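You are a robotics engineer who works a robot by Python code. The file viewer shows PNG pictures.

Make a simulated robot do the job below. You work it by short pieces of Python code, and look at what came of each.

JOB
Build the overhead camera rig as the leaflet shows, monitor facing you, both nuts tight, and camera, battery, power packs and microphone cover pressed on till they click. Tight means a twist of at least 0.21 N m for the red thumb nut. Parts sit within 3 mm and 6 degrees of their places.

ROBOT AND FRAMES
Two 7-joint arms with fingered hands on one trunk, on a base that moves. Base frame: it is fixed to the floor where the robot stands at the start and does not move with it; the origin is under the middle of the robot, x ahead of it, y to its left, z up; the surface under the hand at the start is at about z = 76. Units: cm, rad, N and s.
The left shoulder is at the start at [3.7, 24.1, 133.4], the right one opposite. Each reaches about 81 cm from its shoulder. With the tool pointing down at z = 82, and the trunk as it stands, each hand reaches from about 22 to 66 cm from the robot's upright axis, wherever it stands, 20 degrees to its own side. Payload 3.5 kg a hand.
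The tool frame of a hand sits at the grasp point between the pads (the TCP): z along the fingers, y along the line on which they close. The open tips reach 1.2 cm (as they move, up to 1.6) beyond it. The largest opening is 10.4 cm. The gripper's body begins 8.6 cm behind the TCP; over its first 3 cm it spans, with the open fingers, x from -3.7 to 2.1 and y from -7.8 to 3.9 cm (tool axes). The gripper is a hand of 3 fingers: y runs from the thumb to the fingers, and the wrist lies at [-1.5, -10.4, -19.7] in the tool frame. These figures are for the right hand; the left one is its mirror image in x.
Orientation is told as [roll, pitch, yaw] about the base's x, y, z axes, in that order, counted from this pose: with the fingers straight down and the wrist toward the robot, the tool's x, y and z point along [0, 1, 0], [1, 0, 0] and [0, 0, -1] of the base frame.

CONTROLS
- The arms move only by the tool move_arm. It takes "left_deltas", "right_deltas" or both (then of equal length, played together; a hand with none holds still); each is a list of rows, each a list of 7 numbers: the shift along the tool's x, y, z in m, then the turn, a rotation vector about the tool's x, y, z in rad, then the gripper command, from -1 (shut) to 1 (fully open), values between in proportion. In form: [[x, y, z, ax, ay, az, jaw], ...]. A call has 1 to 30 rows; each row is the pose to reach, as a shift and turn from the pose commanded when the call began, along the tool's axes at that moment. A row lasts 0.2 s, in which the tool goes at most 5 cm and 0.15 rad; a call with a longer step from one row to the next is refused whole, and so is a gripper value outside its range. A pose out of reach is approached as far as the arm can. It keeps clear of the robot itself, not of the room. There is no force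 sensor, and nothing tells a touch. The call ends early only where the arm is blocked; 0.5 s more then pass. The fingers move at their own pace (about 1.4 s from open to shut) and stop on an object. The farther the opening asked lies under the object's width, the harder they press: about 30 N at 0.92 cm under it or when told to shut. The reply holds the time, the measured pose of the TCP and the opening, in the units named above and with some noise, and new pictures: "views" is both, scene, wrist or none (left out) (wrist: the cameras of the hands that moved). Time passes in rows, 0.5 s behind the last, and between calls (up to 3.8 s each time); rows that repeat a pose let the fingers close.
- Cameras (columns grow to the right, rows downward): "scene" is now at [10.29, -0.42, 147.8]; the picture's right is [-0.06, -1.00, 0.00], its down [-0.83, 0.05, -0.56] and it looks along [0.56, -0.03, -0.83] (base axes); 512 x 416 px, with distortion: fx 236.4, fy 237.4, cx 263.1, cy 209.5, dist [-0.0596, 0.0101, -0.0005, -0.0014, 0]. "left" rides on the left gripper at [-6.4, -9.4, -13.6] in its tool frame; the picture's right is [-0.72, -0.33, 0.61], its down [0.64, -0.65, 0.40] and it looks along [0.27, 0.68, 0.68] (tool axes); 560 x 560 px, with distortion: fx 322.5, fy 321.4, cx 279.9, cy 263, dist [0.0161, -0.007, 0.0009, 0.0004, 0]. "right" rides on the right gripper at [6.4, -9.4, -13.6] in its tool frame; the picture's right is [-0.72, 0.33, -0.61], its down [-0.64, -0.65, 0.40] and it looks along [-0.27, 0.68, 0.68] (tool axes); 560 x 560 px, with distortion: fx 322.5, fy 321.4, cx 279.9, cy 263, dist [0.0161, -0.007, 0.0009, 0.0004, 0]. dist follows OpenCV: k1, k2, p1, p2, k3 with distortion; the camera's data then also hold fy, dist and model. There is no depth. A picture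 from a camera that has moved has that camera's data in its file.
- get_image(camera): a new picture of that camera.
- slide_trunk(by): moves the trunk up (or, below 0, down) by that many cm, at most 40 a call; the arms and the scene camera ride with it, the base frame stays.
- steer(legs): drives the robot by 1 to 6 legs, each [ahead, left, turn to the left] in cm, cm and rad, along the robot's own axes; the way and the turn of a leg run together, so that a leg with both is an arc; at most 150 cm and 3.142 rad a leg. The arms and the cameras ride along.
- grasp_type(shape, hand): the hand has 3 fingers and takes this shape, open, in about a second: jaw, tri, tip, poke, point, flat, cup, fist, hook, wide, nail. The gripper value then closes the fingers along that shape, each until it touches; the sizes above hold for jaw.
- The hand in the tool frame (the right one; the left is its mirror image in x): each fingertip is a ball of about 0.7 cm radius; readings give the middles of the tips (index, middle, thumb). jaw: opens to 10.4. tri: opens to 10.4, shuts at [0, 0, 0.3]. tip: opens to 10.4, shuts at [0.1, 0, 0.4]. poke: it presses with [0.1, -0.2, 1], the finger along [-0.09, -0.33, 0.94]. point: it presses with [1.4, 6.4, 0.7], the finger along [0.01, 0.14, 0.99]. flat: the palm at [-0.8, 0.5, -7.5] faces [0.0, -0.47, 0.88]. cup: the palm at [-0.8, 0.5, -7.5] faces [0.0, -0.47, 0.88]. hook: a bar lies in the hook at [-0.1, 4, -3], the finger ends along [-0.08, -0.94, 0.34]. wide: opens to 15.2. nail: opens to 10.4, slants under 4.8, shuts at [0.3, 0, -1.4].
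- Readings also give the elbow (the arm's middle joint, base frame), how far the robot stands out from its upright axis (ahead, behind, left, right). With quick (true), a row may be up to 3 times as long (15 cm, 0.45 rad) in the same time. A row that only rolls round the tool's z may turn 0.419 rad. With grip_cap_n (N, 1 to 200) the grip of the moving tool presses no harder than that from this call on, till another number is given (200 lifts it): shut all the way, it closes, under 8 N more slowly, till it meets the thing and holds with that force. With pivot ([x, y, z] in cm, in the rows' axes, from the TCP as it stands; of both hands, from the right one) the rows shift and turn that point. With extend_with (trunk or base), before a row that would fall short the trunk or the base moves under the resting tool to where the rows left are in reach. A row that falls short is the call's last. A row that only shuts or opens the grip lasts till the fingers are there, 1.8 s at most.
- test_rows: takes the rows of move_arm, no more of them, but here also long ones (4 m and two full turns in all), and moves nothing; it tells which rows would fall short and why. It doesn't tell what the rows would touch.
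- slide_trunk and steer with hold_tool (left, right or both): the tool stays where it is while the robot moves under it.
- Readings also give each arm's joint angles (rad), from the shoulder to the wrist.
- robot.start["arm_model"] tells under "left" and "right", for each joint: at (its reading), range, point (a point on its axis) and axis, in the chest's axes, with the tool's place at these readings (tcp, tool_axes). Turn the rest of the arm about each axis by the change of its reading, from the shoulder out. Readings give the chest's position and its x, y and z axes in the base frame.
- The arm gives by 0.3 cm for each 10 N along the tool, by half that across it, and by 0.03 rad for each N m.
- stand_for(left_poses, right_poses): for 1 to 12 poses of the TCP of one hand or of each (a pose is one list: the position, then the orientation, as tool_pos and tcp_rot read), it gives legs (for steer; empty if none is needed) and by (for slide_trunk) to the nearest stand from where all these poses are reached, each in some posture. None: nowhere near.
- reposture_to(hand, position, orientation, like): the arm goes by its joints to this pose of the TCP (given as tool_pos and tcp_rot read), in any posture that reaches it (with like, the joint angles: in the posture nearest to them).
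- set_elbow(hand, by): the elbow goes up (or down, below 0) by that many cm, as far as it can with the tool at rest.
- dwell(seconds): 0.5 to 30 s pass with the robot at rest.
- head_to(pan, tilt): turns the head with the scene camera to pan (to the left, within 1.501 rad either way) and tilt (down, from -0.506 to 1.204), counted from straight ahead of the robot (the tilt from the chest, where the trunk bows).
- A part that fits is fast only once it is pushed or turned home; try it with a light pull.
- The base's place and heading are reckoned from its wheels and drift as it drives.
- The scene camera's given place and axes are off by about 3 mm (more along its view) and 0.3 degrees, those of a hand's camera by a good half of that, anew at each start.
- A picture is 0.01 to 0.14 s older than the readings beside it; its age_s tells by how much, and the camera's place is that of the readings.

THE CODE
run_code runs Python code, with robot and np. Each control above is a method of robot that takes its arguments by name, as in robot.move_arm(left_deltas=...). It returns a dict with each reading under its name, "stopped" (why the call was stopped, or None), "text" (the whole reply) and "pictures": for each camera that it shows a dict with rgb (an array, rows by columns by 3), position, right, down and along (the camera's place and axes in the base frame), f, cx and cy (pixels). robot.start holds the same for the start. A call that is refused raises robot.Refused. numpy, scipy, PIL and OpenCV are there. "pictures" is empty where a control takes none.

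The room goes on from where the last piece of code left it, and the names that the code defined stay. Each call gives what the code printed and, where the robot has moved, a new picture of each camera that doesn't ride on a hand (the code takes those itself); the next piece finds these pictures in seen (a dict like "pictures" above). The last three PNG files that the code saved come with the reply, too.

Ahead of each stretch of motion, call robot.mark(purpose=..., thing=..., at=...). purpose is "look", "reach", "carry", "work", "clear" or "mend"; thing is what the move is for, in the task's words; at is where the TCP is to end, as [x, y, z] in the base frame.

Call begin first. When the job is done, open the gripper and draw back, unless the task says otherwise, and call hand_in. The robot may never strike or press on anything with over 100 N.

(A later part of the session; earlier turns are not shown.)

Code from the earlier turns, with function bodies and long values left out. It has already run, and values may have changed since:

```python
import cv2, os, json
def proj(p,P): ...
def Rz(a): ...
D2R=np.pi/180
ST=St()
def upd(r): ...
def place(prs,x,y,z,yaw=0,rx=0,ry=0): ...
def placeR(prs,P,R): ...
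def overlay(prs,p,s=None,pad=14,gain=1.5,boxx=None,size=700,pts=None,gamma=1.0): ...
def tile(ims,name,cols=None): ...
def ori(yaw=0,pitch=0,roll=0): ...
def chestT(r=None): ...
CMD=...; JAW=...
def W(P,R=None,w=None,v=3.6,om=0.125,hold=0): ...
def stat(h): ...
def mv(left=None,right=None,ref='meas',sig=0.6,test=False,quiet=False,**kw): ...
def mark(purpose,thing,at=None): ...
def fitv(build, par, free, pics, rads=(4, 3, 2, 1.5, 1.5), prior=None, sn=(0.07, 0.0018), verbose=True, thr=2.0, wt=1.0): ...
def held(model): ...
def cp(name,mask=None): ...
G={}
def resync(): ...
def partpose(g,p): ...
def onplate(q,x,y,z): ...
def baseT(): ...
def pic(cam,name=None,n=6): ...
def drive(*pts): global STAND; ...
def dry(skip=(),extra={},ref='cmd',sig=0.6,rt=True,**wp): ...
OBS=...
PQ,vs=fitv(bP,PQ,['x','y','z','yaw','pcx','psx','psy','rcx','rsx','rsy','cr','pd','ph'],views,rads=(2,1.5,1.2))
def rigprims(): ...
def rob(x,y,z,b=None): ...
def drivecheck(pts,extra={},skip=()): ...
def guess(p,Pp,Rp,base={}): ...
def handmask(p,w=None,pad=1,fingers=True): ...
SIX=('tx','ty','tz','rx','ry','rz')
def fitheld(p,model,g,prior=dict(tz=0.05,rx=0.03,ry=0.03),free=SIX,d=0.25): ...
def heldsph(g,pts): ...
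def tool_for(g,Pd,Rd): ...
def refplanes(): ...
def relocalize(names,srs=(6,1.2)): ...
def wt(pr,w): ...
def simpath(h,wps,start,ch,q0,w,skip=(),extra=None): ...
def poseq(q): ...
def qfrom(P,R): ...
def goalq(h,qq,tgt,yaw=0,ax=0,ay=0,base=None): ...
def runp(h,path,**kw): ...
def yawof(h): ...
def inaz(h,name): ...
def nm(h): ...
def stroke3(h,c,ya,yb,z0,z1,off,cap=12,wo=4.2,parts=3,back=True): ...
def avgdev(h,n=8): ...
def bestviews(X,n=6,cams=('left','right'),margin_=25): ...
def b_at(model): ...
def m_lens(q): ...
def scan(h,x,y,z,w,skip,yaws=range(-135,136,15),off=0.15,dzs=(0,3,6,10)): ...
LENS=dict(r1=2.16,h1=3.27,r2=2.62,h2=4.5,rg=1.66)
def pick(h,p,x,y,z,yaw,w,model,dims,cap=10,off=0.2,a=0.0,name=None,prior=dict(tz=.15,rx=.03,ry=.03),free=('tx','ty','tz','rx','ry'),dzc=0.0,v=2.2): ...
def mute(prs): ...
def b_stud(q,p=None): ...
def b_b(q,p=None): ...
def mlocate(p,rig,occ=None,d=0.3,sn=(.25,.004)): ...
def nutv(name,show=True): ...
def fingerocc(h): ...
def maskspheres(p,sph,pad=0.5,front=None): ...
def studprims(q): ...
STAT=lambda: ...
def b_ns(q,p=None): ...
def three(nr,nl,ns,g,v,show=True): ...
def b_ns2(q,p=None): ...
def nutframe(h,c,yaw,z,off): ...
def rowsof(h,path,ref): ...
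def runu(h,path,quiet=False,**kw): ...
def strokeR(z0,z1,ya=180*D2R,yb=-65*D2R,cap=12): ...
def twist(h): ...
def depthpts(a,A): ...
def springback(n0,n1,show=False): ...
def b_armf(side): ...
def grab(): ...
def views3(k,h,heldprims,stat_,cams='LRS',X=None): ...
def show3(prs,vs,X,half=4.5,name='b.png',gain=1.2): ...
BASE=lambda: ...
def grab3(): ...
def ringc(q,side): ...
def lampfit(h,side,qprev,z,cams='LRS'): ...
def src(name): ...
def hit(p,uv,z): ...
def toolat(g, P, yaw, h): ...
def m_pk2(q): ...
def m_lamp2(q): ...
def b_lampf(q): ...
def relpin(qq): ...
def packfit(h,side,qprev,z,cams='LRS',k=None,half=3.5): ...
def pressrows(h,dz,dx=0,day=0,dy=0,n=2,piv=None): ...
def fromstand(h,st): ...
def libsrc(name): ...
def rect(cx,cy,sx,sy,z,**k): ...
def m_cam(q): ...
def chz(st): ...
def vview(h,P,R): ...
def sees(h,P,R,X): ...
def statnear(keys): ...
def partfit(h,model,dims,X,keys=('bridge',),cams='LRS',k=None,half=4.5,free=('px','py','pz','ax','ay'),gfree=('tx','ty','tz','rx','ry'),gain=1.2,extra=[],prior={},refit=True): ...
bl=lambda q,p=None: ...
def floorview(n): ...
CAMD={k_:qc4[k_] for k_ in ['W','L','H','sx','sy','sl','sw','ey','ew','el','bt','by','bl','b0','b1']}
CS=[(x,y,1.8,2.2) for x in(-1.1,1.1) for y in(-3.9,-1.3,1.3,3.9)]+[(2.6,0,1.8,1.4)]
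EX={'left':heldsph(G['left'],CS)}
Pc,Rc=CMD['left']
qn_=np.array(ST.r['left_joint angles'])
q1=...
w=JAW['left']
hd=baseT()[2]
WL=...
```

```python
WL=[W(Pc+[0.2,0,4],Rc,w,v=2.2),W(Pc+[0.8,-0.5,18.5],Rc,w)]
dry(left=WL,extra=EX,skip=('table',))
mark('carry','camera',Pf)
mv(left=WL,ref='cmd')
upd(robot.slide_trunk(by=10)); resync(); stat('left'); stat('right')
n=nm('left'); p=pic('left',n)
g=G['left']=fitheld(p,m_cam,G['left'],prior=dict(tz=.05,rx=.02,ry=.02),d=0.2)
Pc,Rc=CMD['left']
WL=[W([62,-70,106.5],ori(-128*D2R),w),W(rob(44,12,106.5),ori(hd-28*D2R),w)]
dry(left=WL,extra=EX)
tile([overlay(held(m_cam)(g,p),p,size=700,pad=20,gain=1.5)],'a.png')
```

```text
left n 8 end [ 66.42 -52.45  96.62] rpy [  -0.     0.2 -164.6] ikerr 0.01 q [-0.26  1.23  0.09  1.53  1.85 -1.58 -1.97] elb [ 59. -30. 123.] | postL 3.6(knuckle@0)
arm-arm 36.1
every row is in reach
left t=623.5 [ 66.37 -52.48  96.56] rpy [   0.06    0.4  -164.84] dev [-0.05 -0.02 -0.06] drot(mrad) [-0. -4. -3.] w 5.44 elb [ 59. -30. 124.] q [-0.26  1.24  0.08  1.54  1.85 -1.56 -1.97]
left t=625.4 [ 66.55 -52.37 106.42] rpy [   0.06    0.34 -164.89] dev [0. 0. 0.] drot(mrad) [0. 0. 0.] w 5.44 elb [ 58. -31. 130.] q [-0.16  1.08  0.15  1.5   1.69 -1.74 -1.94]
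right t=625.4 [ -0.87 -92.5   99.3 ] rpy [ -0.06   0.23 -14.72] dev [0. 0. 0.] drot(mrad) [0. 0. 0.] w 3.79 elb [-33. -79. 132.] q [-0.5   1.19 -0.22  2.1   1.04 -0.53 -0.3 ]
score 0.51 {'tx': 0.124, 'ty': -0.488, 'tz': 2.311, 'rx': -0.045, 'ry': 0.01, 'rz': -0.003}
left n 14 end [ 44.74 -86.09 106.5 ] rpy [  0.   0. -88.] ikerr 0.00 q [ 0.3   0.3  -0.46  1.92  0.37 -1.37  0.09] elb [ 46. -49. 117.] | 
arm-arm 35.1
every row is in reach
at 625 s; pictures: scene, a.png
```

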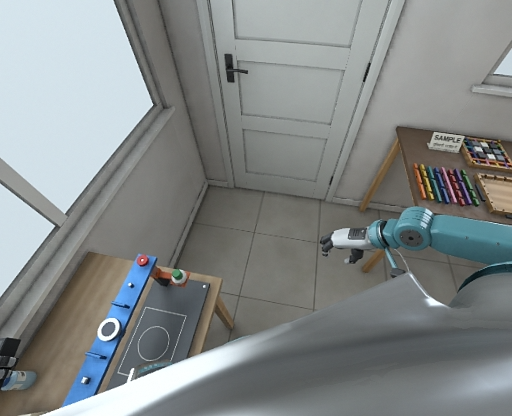

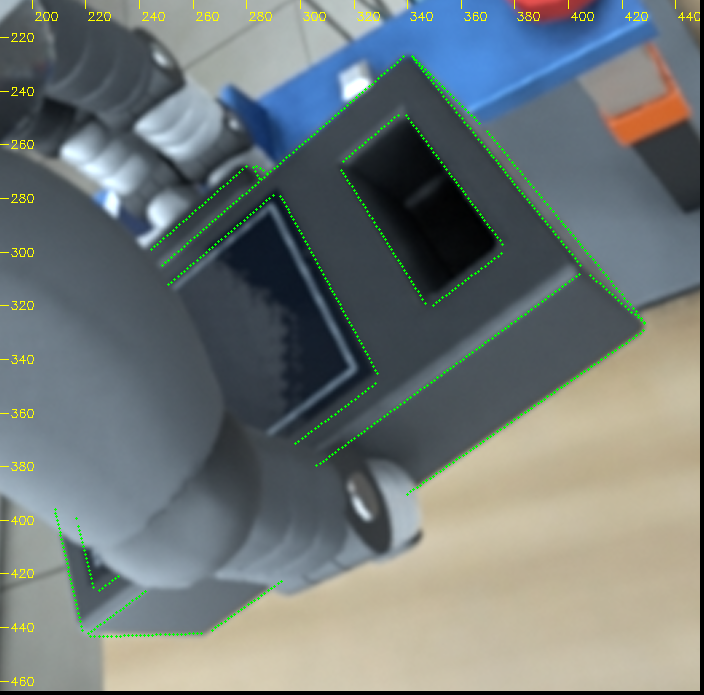

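```python
mv(left=WL,ref='cmd')
pts=[(11.3,-64,10*D2R)]
c=drivecheck(pts,EX)
if c>3:
    drive(*pts)
    k=grab3()
    relocalize(['S%d'%k,'L%d'%k,'R%d'%k]); resync(); print(baseT(),CMD['left'][0],CMD['right'][0])
    tile([cp('L%d'%k)['rgb'],cp('R%d'%k)['rgb']],'a.png')
```

```text
left t=628.5 [ 44.81 -86.16 106.58] rpy [ -0.11   0.17 -88.  ] dev [ 0.07 -0.07  0.08] drot(mrad) [ 3.  2. -0.] w 5.41 elb [ 46. -50. 116.] q [ 0.3   0.29 -0.45  1.92  0.37 -1.38  0.08]
drive: max u 12.0 right/rbridge 5.9(finger), left/leaflet 6.2(held), left/rbridge 6.2(held), right/nutR 6.3(finger), left/nutR 7.2(held), left/nutL 7.3(held), left/lensP 7.4(held), left/upL 7.4(held), left/upR 7.5(held), right/upR 7.5(finger), right/packR 8.0(finger)
t 632.1 baseT [ 11.38 -64.01] 0.1881 chest [ 11.83 -63.68 143.9 ] out [51.1, 24.0, 38.1, 59.4]
  left T [ 52.54 -43.92 106.71] rpyT(deg) [ -0.11   0.   -16.96] w 5.36 elb [ 18.38 -30.25 116.65] q [0.297, 0.29, -0.452, 1.923, 0.365, -1.384, 0.087]
  right T [ 43.4  -89.05  99.48] rpyT(deg) [ 0.    0.34 55.98] w 3.79 elb [  20.13 -114.92  132.29] q [-0.499, 1.194, -0.215, 2.098, 1.04, -0.529, -0.298]
reloc [-0.04  0.01 -0.01] n [28  0  5] of 35 med 0.06
reloc [-0.   -0.02 -0.  ] n [29  0  5] of 34 med 0.07
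base [ 11.33 -64.02   0.18]
[ 11.33 -64.02   0.18] [ 52.61 -44.18 106.71] [ 43.2  -89.24  99.48]
at 632 s; pictures: scene, a.png
```

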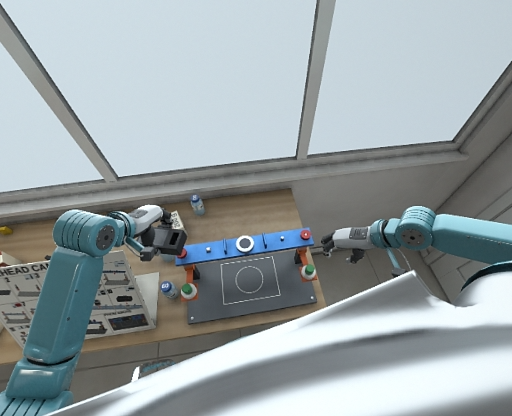

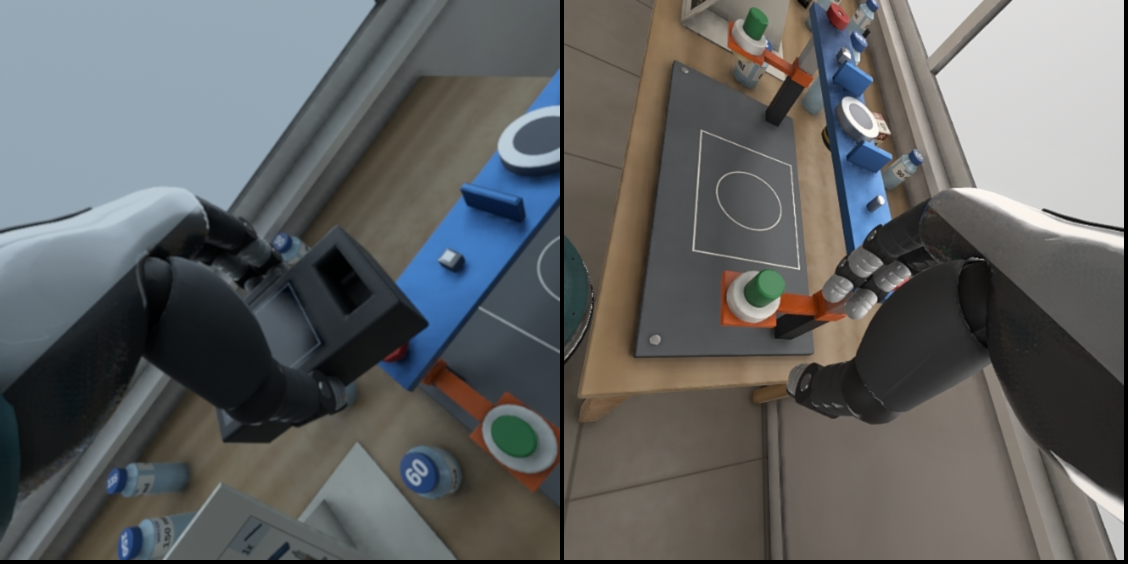

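```python
for p_ in OBS['leaflet']: print(np.round(p_.V,1).tolist())
print([ (t['pl']) for t,e1,e2 in refplanes()][:200:10])
rp=[(t,e1,e2) for t,e1,e2 in refplanes() if t['pl'] not in('tray','plate')]
Xs=np.array([t['X'] for t,_,_ in rp if 35<t['X'][0]<56 and -35<t['X'][1]<12 and t['X'][2]>77]); print(len(Xs),Xs.min(0),Xs.max(0))
c0=Xs.mean(0); u_,s_,vt=np.linalg.svd(Xs-c0); nL=vt[2]*np.sign(-vt[2][0]); print(s_,nL)
eR=np.cross([0,0,1],nL); eR/=np.linalg.norm(eR); eU=np.cross(nL,eR); print(eR,eU)
def rectify(n,a0,a1,b0,b1,s=40,gain=1.0):
    p=cp(n); A,B=np.meshgrid(np.arange(a0,a1,1/s),np.arange(b1,b0,-1/s)); X=c0+A.reshape(-1,1)*eR+B.reshape(-1,1)*eU; uv=proj(p,X)
    o=cv2.remap(p['rgb'],uv[:,0].reshape(A.shape).astype(np.float32),uv[:,1].reshape(A.shape).astype(np.float32),cv2.INTER_CUBIC)
    o=np.clip(o.astype(np.float32)*gain,0,255).astype(np.uint8); cv2.putText(o,n,(5,20),0,.7,(0,255,0),2); return o
tile([rectify(n,-22,22,-18,14,s=21,gain=1.3) for n in ['R148','R1','L154','R93']],'a.png',cols=2)
```

```text
[[38.0, 9.6, 76.4], [38.0, -32.7, 76.4], [53.2, -32.7, 102.4], [53.2, 9.6, 102.4], [38.5, 9.6, 76.1], [38.5, -32.7, 76.1], [53.7, -32.7, 102.1], [53.7, 9.6, 102.1]]
[[38.0, -32.6, 75.9], [56.4, -32.6, 75.9], [56.4, 9.6, 75.9], [38.0, 9.6, 75.9], [38.0, -32.6, 76.8], [56.4, -32.6, 76.8], [56.4, 9.6, 76.8], [38.0, 9.6, 76.8]]
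[[56.0, 3.0, 76.4], [56.0, -26.0, 76.4], [47.0, -26.0, 91.0], [47.0, 3.0, 91.0], [55.5, 3.0, 76.1], [55.5, -26.0, 76.1], [46.5, -26.0, 90.7], [46.5, 3.0, 90.7]]
['tray', 'tray', 'card', 'card', 'card', 'card', 'card', 'leaf', 'leaf', 'leaf', 'leaf', 'leaf', 'leaf']
58 [ 39.32 -28.41  79.15] [ 51.43   5.42 100.03]
[82.27 60.67  0.03] [-0.87 -0.01  0.5 ]
[ 0.01 -1.    0.  ] [0.5  0.   0.87]
at 632 s; pictures: a.png
```

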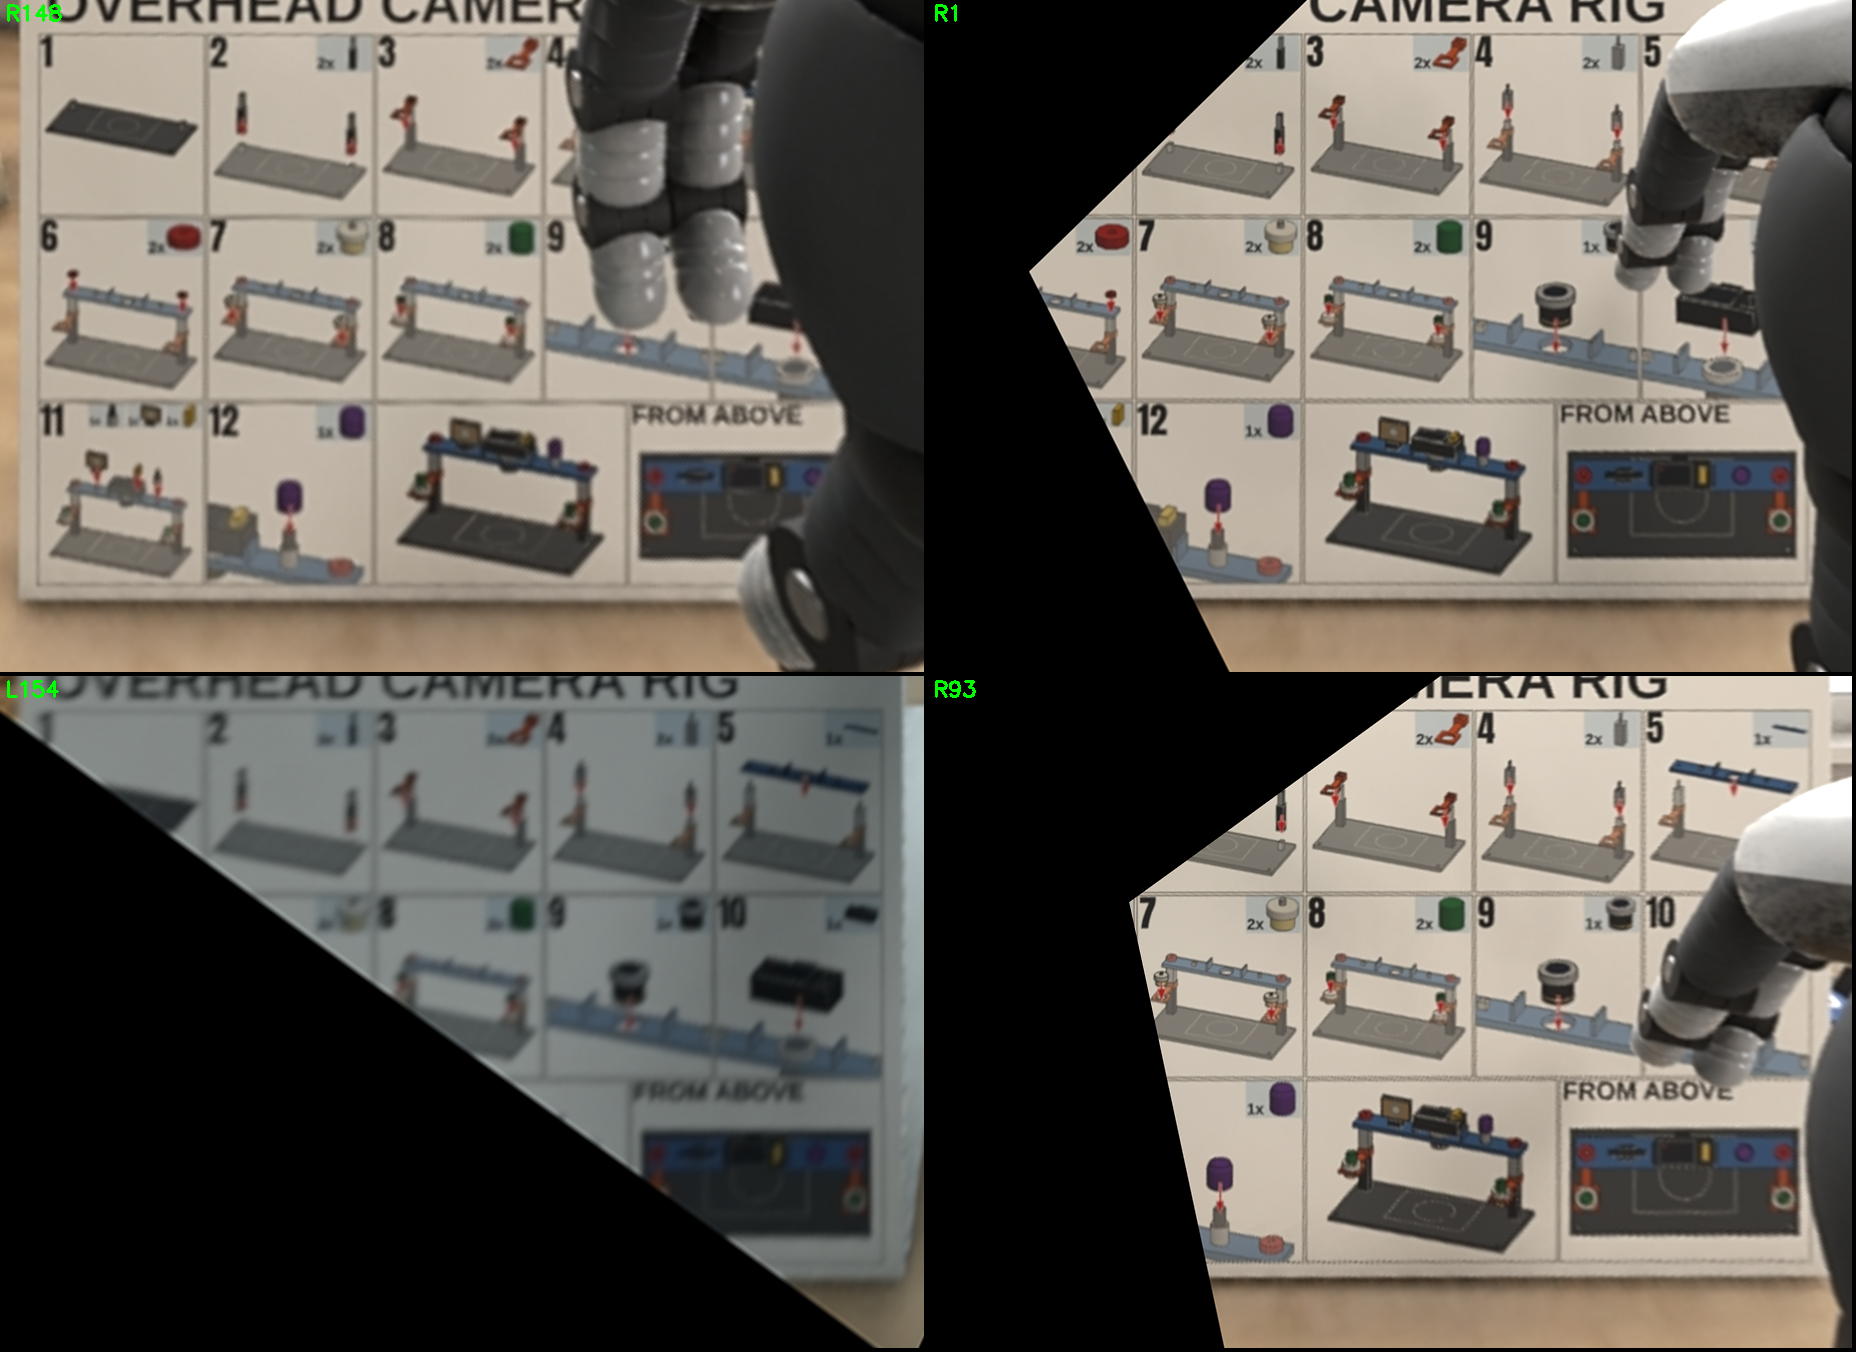

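```python
pL=cp('L%d'%k); G['left']=fitheld(pL,m_cam,G['left'],prior=dict(tz=.05,rx=.02,ry=.02),d=0.2)
vL=mlocate(handmask(pL),rigprims(),held(m_cam)(G['left'],pL))
qq=qfrom(*partpose(G['left'],vL)); print(qq)
P1,R1=goalq('left',dict(qq,ax=qq['ax']*0.6,ay=qq['ay']*0.6),[0.05,-0.06,21.6],yaw=0)
WL=[W(P1+[0,0.5,3.5],R1,w),W(P1,R1,w,v=1.5)]
dry(left=WL,extra=EX)
mv(left=WL,ref='cmd')
Xb=onplate(PQ,0,0,22)
qC,vs=partfit('left',m_cam,CAMD,Xb,keys=('bridge','lens'),half=8,free=('px','py','pz','ax','ay','az'),gfree=SIX,gain=1.4)
```

```text
score 0.50 {'tx': 0.008, 'ty': -0.557, 'tz': 2.294, 'rx': 0.01, 'ry': -0.038, 'rz': -0.01}
view score 0.73 [ 0.14  0.03 -0.05]
{'px': np.float64(-0.8670108915946996), 'py': np.float64(20.631636493680926), 'pz': np.float64(27.149134812009677), 'ax': np.float64(-0.03723047453373923), 'ay': np.float64(0.026665600153079273), 'az': np.float64(-0.28860110750099527)}
left n 10 end [ 53.51 -64.81 101.16] rpy [ 1.4 -0.5 -0.8] ikerr 0.00 q [ 0.3  -0.24 -0.81  1.45 -0.36 -1.3   0.64] elb [ 21. -47. 117.] | rbridge 1.1(held@9), lensP 2.0(held@9)
arm-arm 13.3
every row is in reach
left t=634.6 [ 53.47 -64.77 101.04] rpy [ 1.32 -0.29 -0.85] dev [-0.04  0.04 -0.12] drot(mrad) [-1.  4. -1.] w 5.36 elb [ 27. -41. 119.] q [ 0.58 -0.05 -1.17  1.45 -0.05 -1.38  1.  ]
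score 0.39 {'tx': 0.099, 'ty': -0.512, 'tz': 2.471, 'rx': 0.027, 'ry': -0.035, 'rz': 0.007}
view score 0.87 [ 0.1   0.11 -0.14]
view score 0.78 [-0.11 -0.15 -0.12]
view score 0.89 [-0.14 -0.04 -0.09]
fit: px=0.044(0.009), py=-0.041(0.009), pz=21.557(0.013), ax=-0.014(0.001), ay=0.008(0.002), az=-0.020(0.001) | rms 0.11 n 5528
    L168 [ 0.    0.01 -0.  ] [ 0.2 -0.1  0. ]
    R168 [-0.02  0.01 -0.06] [-0.1  0.6  0.6]
    S168 [-0.01 -0.01 -0.  ] [-0.  -0.  -0.1]
at 635 s; pictures: scene, b.png
```

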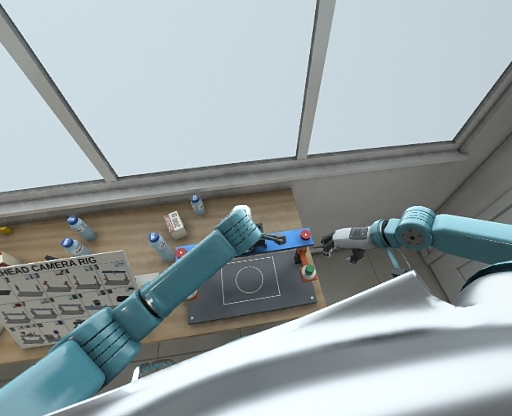

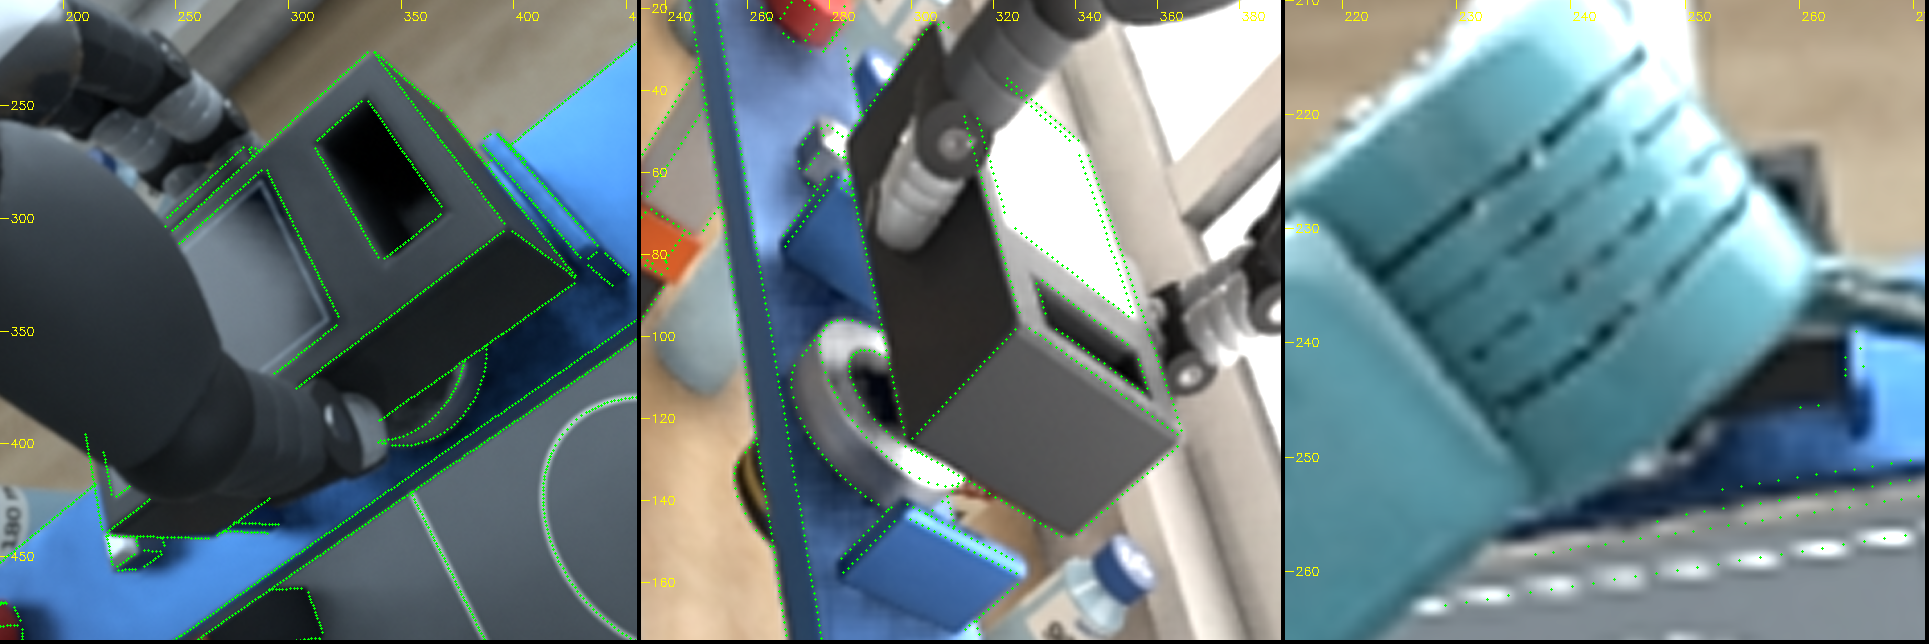

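```python
P1,R1=goalq('left',qC,[0.08,-0.06,20.9],yaw=0); P2,_=goalq('left',qC,[0.08,-0.06,19.35],yaw=0)
runp('left',[(P1,R1,w),(P1,R1,w),(P1*0.65+P2*0.35,R1,w),(P1*0.3+P2*0.7,R1,w),(P2,R1,w)])
def camfit(qprev,z,k=None,refit=True):
    return partfit('left',m_cam,CAMD,onplate(PQ,0,0,z),keys=('bridge','lens'),half=8,free=('px','py','pz','ax','ay','az'),gfree=SIX,gain=1.4,k=k,refit=refit)
G['left']=guess(vs[0],*poseq(qC),CAMD); print({k_:round(G['left'][k_],3) for k_ in SIX})
qC2,vs=camfit(qC,20.5,refit=False)
```

```text
left t=636.1 [ 53.52 -64.83  98.87] rpy [ 2.06 -0.74  0.41] dev [-0.01  0.03 -0.08] drot(mrad) [-3.  4.  0.] w 5.36 elb [ 28. -40. 120.] q [ 0.65 -0.04 -1.31  1.38 -0.   -1.34  1.15]
{'tx': np.float64(0.086), 'ty': np.float64(-0.536), 'tz': np.float64(2.308), 'rx': np.float64(0.014), 'ry': np.float64(-0.037), 'rz': np.float64(0.007)}
view score 0.89 [0.13 0.02 0.12]
view score 0.79 [-0.16 -0.12 -0.14]
view score 0.96 [ 0.13 -0.06  0.03]
fit: px=-0.010(0.008), py=-0.122(0.008), pz=19.463(0.012), ax=-0.012(0.001), ay=0.003(0.002), az=0.004(0.001) | rms 0.11 n 5442
    L169 [ 0.01 -0.    0.  ] [-0.  -0.2  0.1]
    R169 [-0.02 -0.02 -0.05] [-0.5  0.6  0.3]
    S169 [-0.    0.02  0.02] [0.1 0.1 0.2]
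at 636 s; pictures: scene, b.png
```

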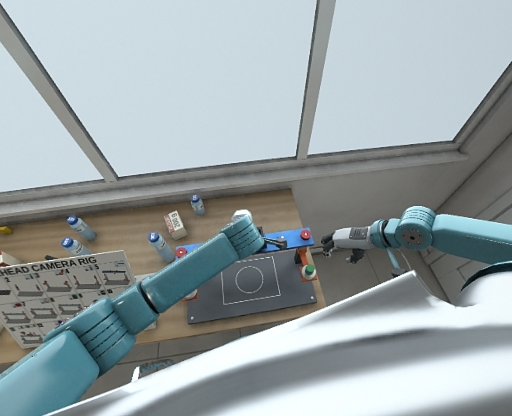

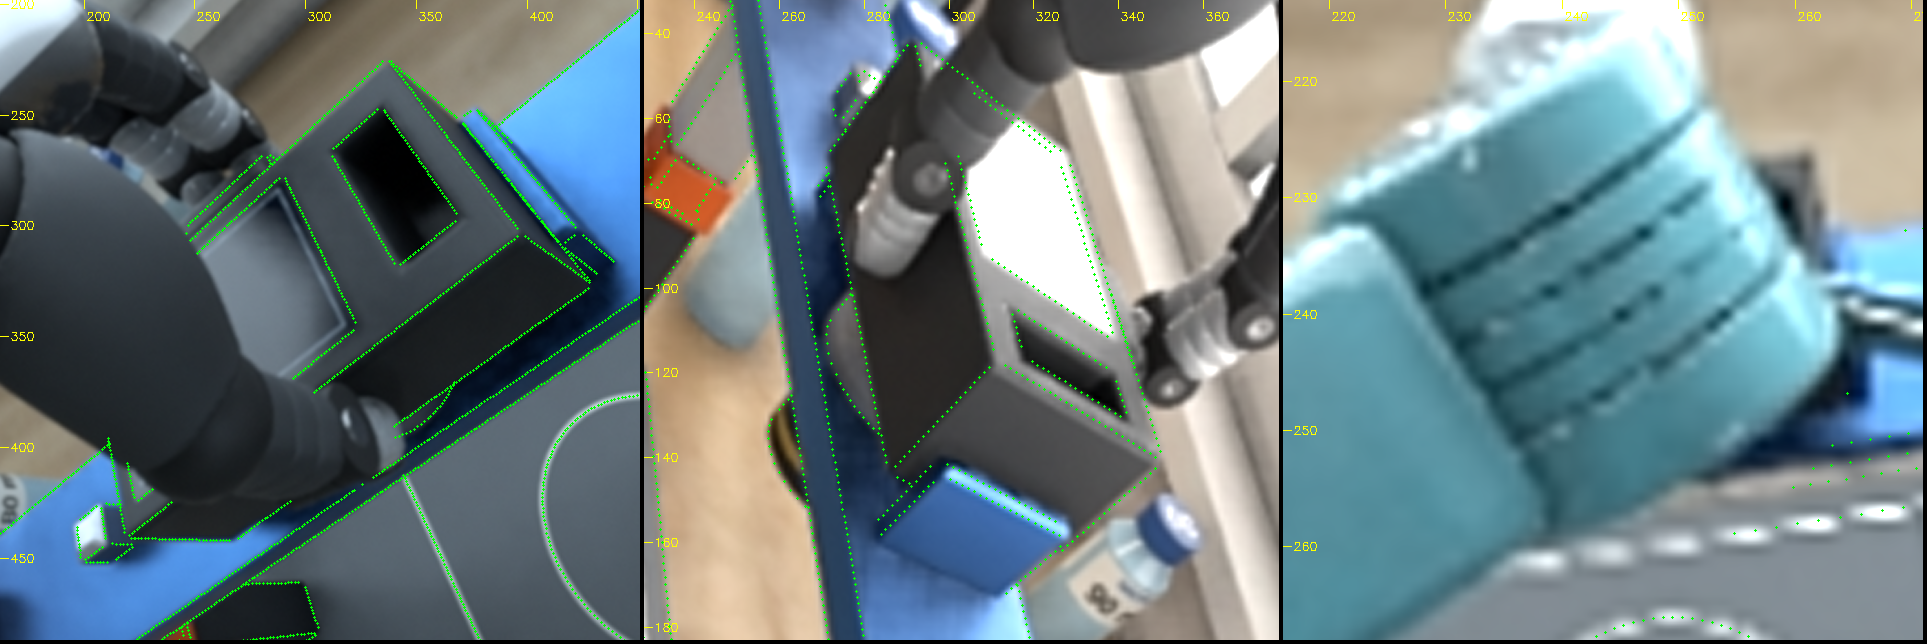

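```python
mark('work','camera',CMD['left'][0]+[0,0,-1.2])
P1,R1=goalq('left',qC2,[0.1,-0.08,19.46],yaw=0.0)
runp('left',[(P1,R1,w),(P1+[0,0,-0.25],R1,w),(P1+[0,0,-0.5],R1,w),(P1+[0,0,-0.7],R1,w)])
qC3,vs=camfit(qC2,20.2,refit=False)
```

```text
left t=637.2 [ 53.65 -64.77  98.76] rpy [ 2.86 -0.8   0.01] dev [0.02 0.08 0.51] drot(mrad) [-1.  6. -3.] w 5.37 elb [ 30. -39. 122.] q [ 0.74 -0.03 -1.42  1.36  0.08 -1.33  1.24]
view score 0.89 [-0.07  0.21 -0.1 ]
view score 0.79 [-0.25 -0.09 -0.18]
view score 0.97 [-0.17 -0.02 -0.17]
fit: px=-0.065(0.008), py=-0.091(0.008), pz=19.350(0.012), ax=-0.011(0.001), ay=0.014(0.001), az=-0.000(0.001) | rms 0.11 n 5410
    L170 [0.01 0.   0.  ] [-0.  -0.3  0. ]
    R170 [-0.02  0.   -0.06] [-0.2  0.8  0.3]
    S170 [-0.    0.01  0.01] [0.1 0.  0.2]
at 637 s; pictures: scene, b.png
```

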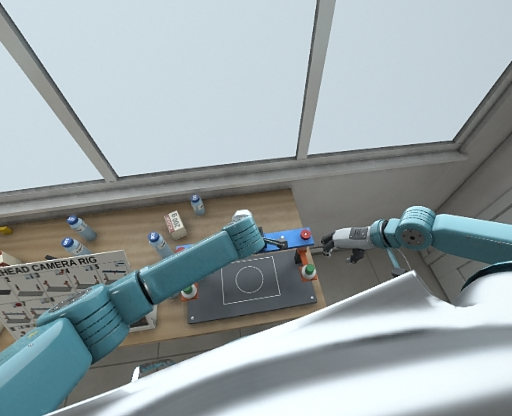

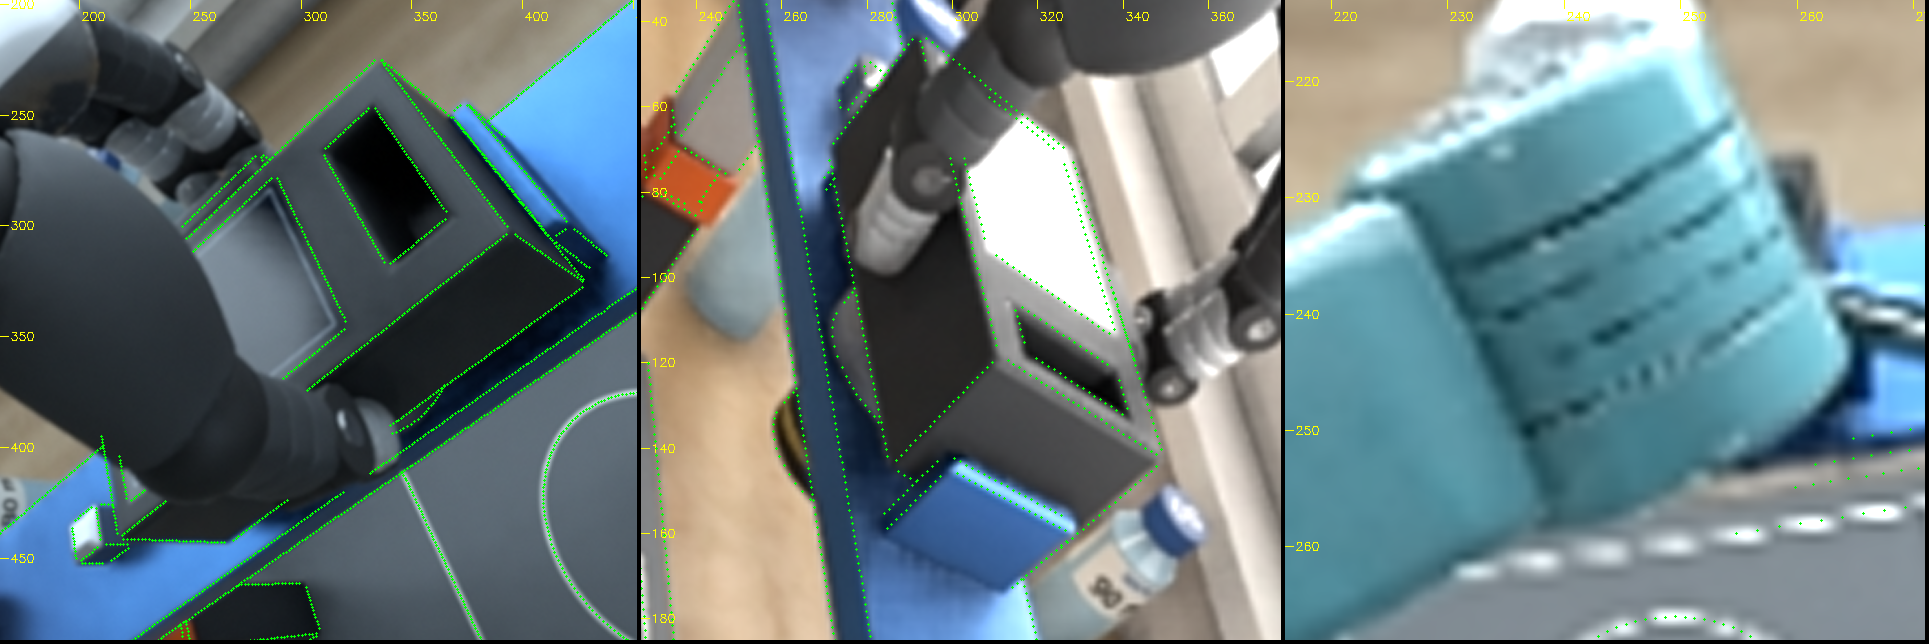

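```python
Xp=c0+(-7.5)*eR+(-10)*eU; bv=bestviews(Xp,8); print(bv)
Xq=c0+(2)*eR+(-7)*eU; bv2=bestviews(Xq,8); print(bv2)
ims=[rectify(n,-13,-5,-14.5,-7,s=80,gain=1.5) for n in bv[:3]]+[rectify(n,-3,5,-10.5,-3,s=80,gain=1.8) for n in bv2[:3]]
tile(ims,'a.png',cols=3)
```

```text
['R93', 'R1', 'L94', 'L27', 'R96', 'R36', 'R133', 'R35']
['R93', 'R1', 'R36', 'L27', 'R35', 'R40', 'R130', 'L56']
at 637 s; pictures: a.png
```

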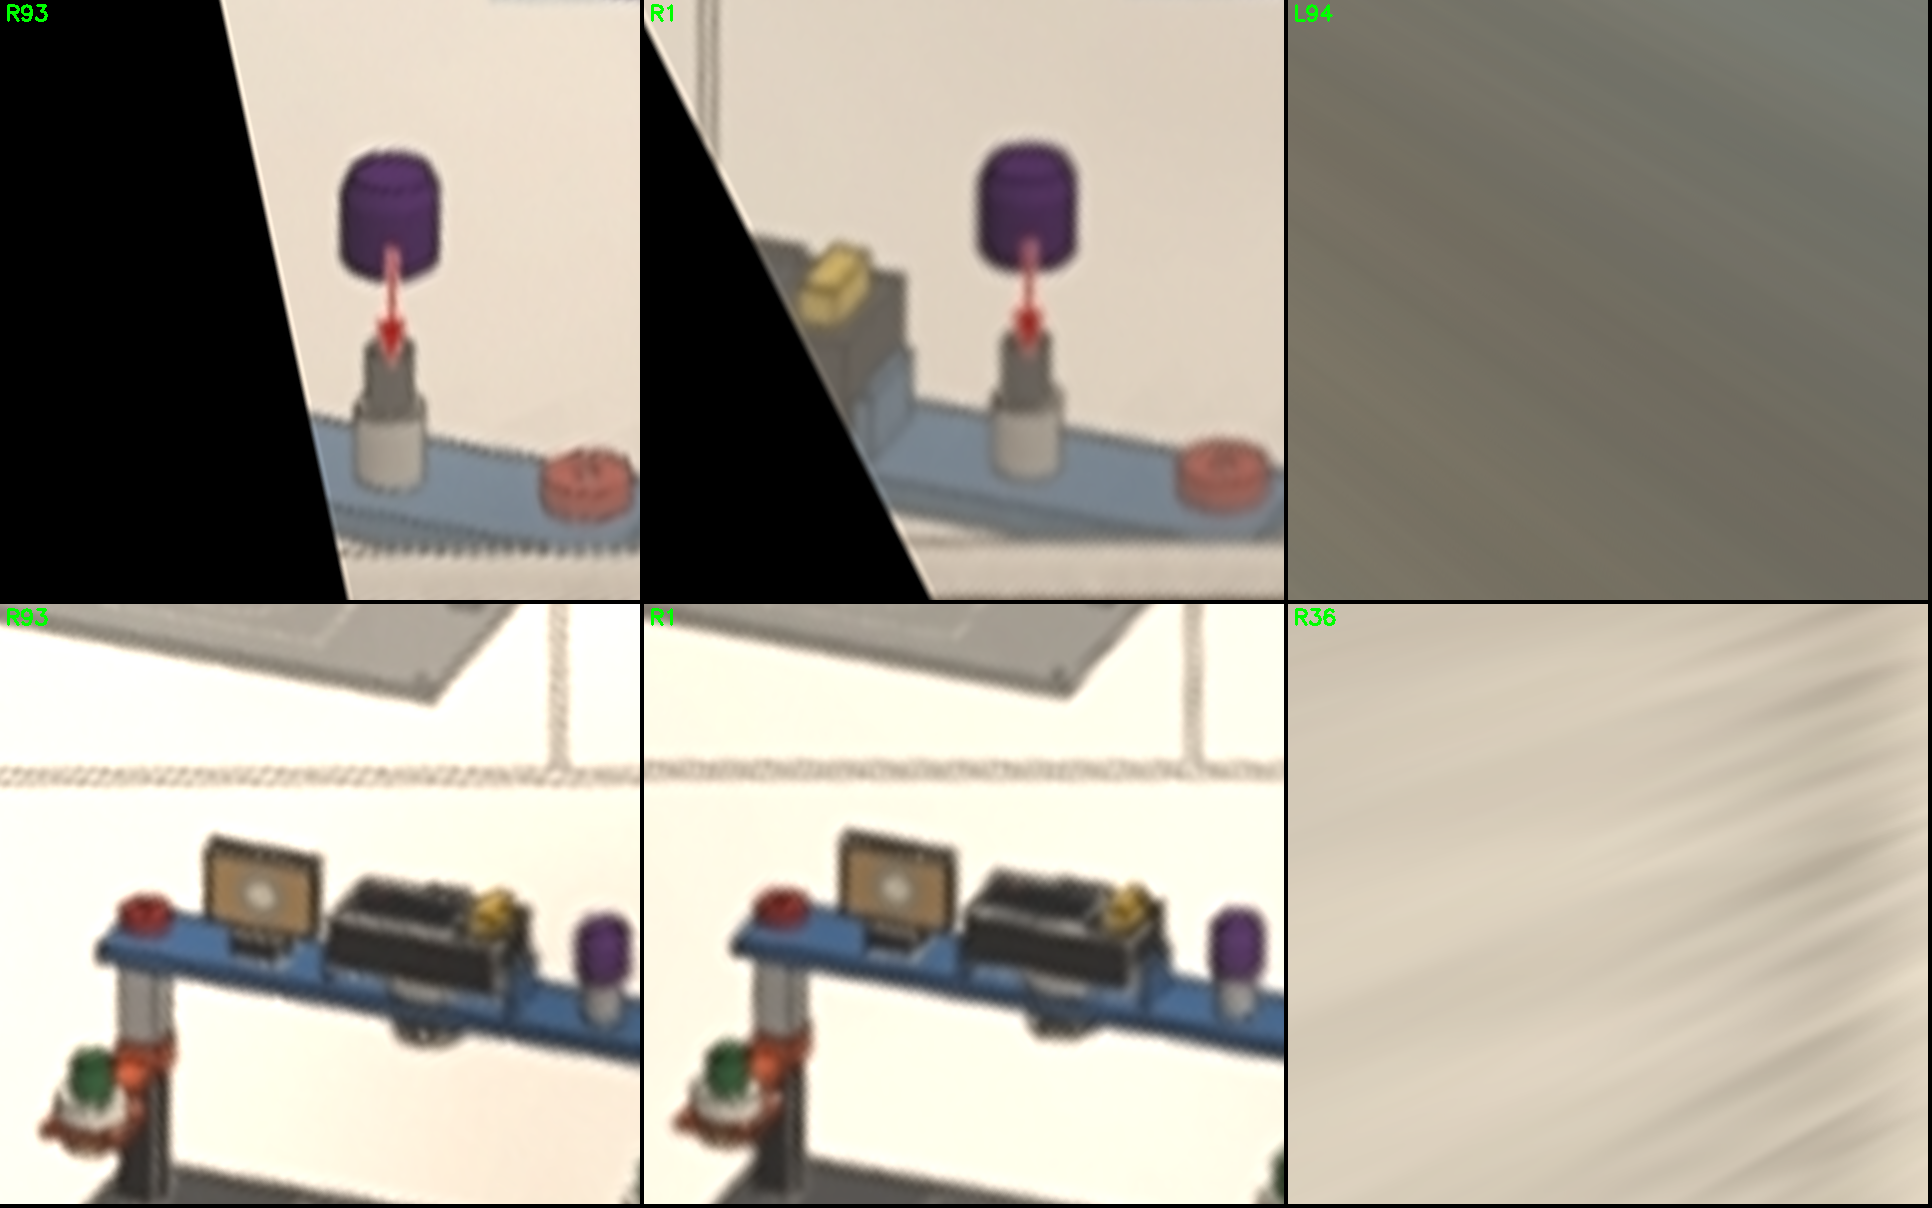

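```python
def camlens(k,qprev,lz=14.835,name='b.png'):
    X=onplate(PQ,0,0,19); st=statnear(['bridge']); p=cp('L%d'%k)
    bL=lambda q: place(m_lens(LENS),*onplate(PQ,q['lx'],q['ly'],q['lz']))
    q0=dict(qprev,lx=0.05,ly=-0.08,lz=lz)
    vs=views3(k,'left',held(m_cam)(G['left'],p)+bL(q0),st,X=X,cams='LR')
    q0.update(qfrom(*partpose(G['left'],vs[0])))
    bl=lambda q,p=None: st+[wt(x,3*getattr(x,'wt',1)) for x in placeR(m_cam(CAMD),*poseq(q))+bL(q)]
    qq,vs=fitv(bl,q0,['px','py','pz','ax','ay','az','lx','ly','lz'],vs,rads=(4,3,2,1.5,1.2),sn=(.1,.002),wt=.3,prior=dict(ax=.02,ay=.02,lx=.15,ly=.15))
    print('cam-lens',np.array([qq['px']-qq['lx'],qq['py']-qq['ly'],qq['pz']-qq['lz']-LENS['h2']])); show3(bl(qq),vs,X,half=5,gain=1.8,name=name); return qq,vs
q169,_=camlens(169,qC2,name='a.png'); q170,vs=camlens(170,qC3)
```

```text
view score 0.90 [0.13 0.02 0.12]
view score 0.79 [-0.15 -0.13 -0.15]
fit: px=-0.011(0.008), py=-0.122(0.008), pz=19.464(0.012), ax=-0.012(0.001), ay=0.003(0.002), az=0.004(0.001), lx=0.028(0.019), ly=-0.051(0.040), lz=14.870(0.036) | rms 0.11 n 5011
    L169 [ 0.01 -0.    0.  ] [-0.1 -0.2  0.1]
    R169 [-0.02 -0.03 -0.06] [-0.8  0.7  0.3]
cam-lens [-0.04 -0.07  0.09]
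view score 0.89 [-0.07  0.21 -0.1 ]
view score 0.79 [-0.26 -0.09 -0.18]
fit: px=-0.066(0.008), py=-0.091(0.008), pz=19.351(0.012), ax=-0.011(0.001), ay=0.014(0.001), az=-0.000(0.001), lx=0.018(0.022), ly=-0.078(0.047), lz=14.885(0.040) | rms 0.11 n 4997
    L170 [ 0.01 -0.    0.  ] [-0.  -0.2  0. ]
    R170 [-0.02  0.   -0.06] [-0.2  0.7  0.3]
cam-lens [-0.08 -0.01 -0.03]
at 637 s; pictures: a.png, b.png
```

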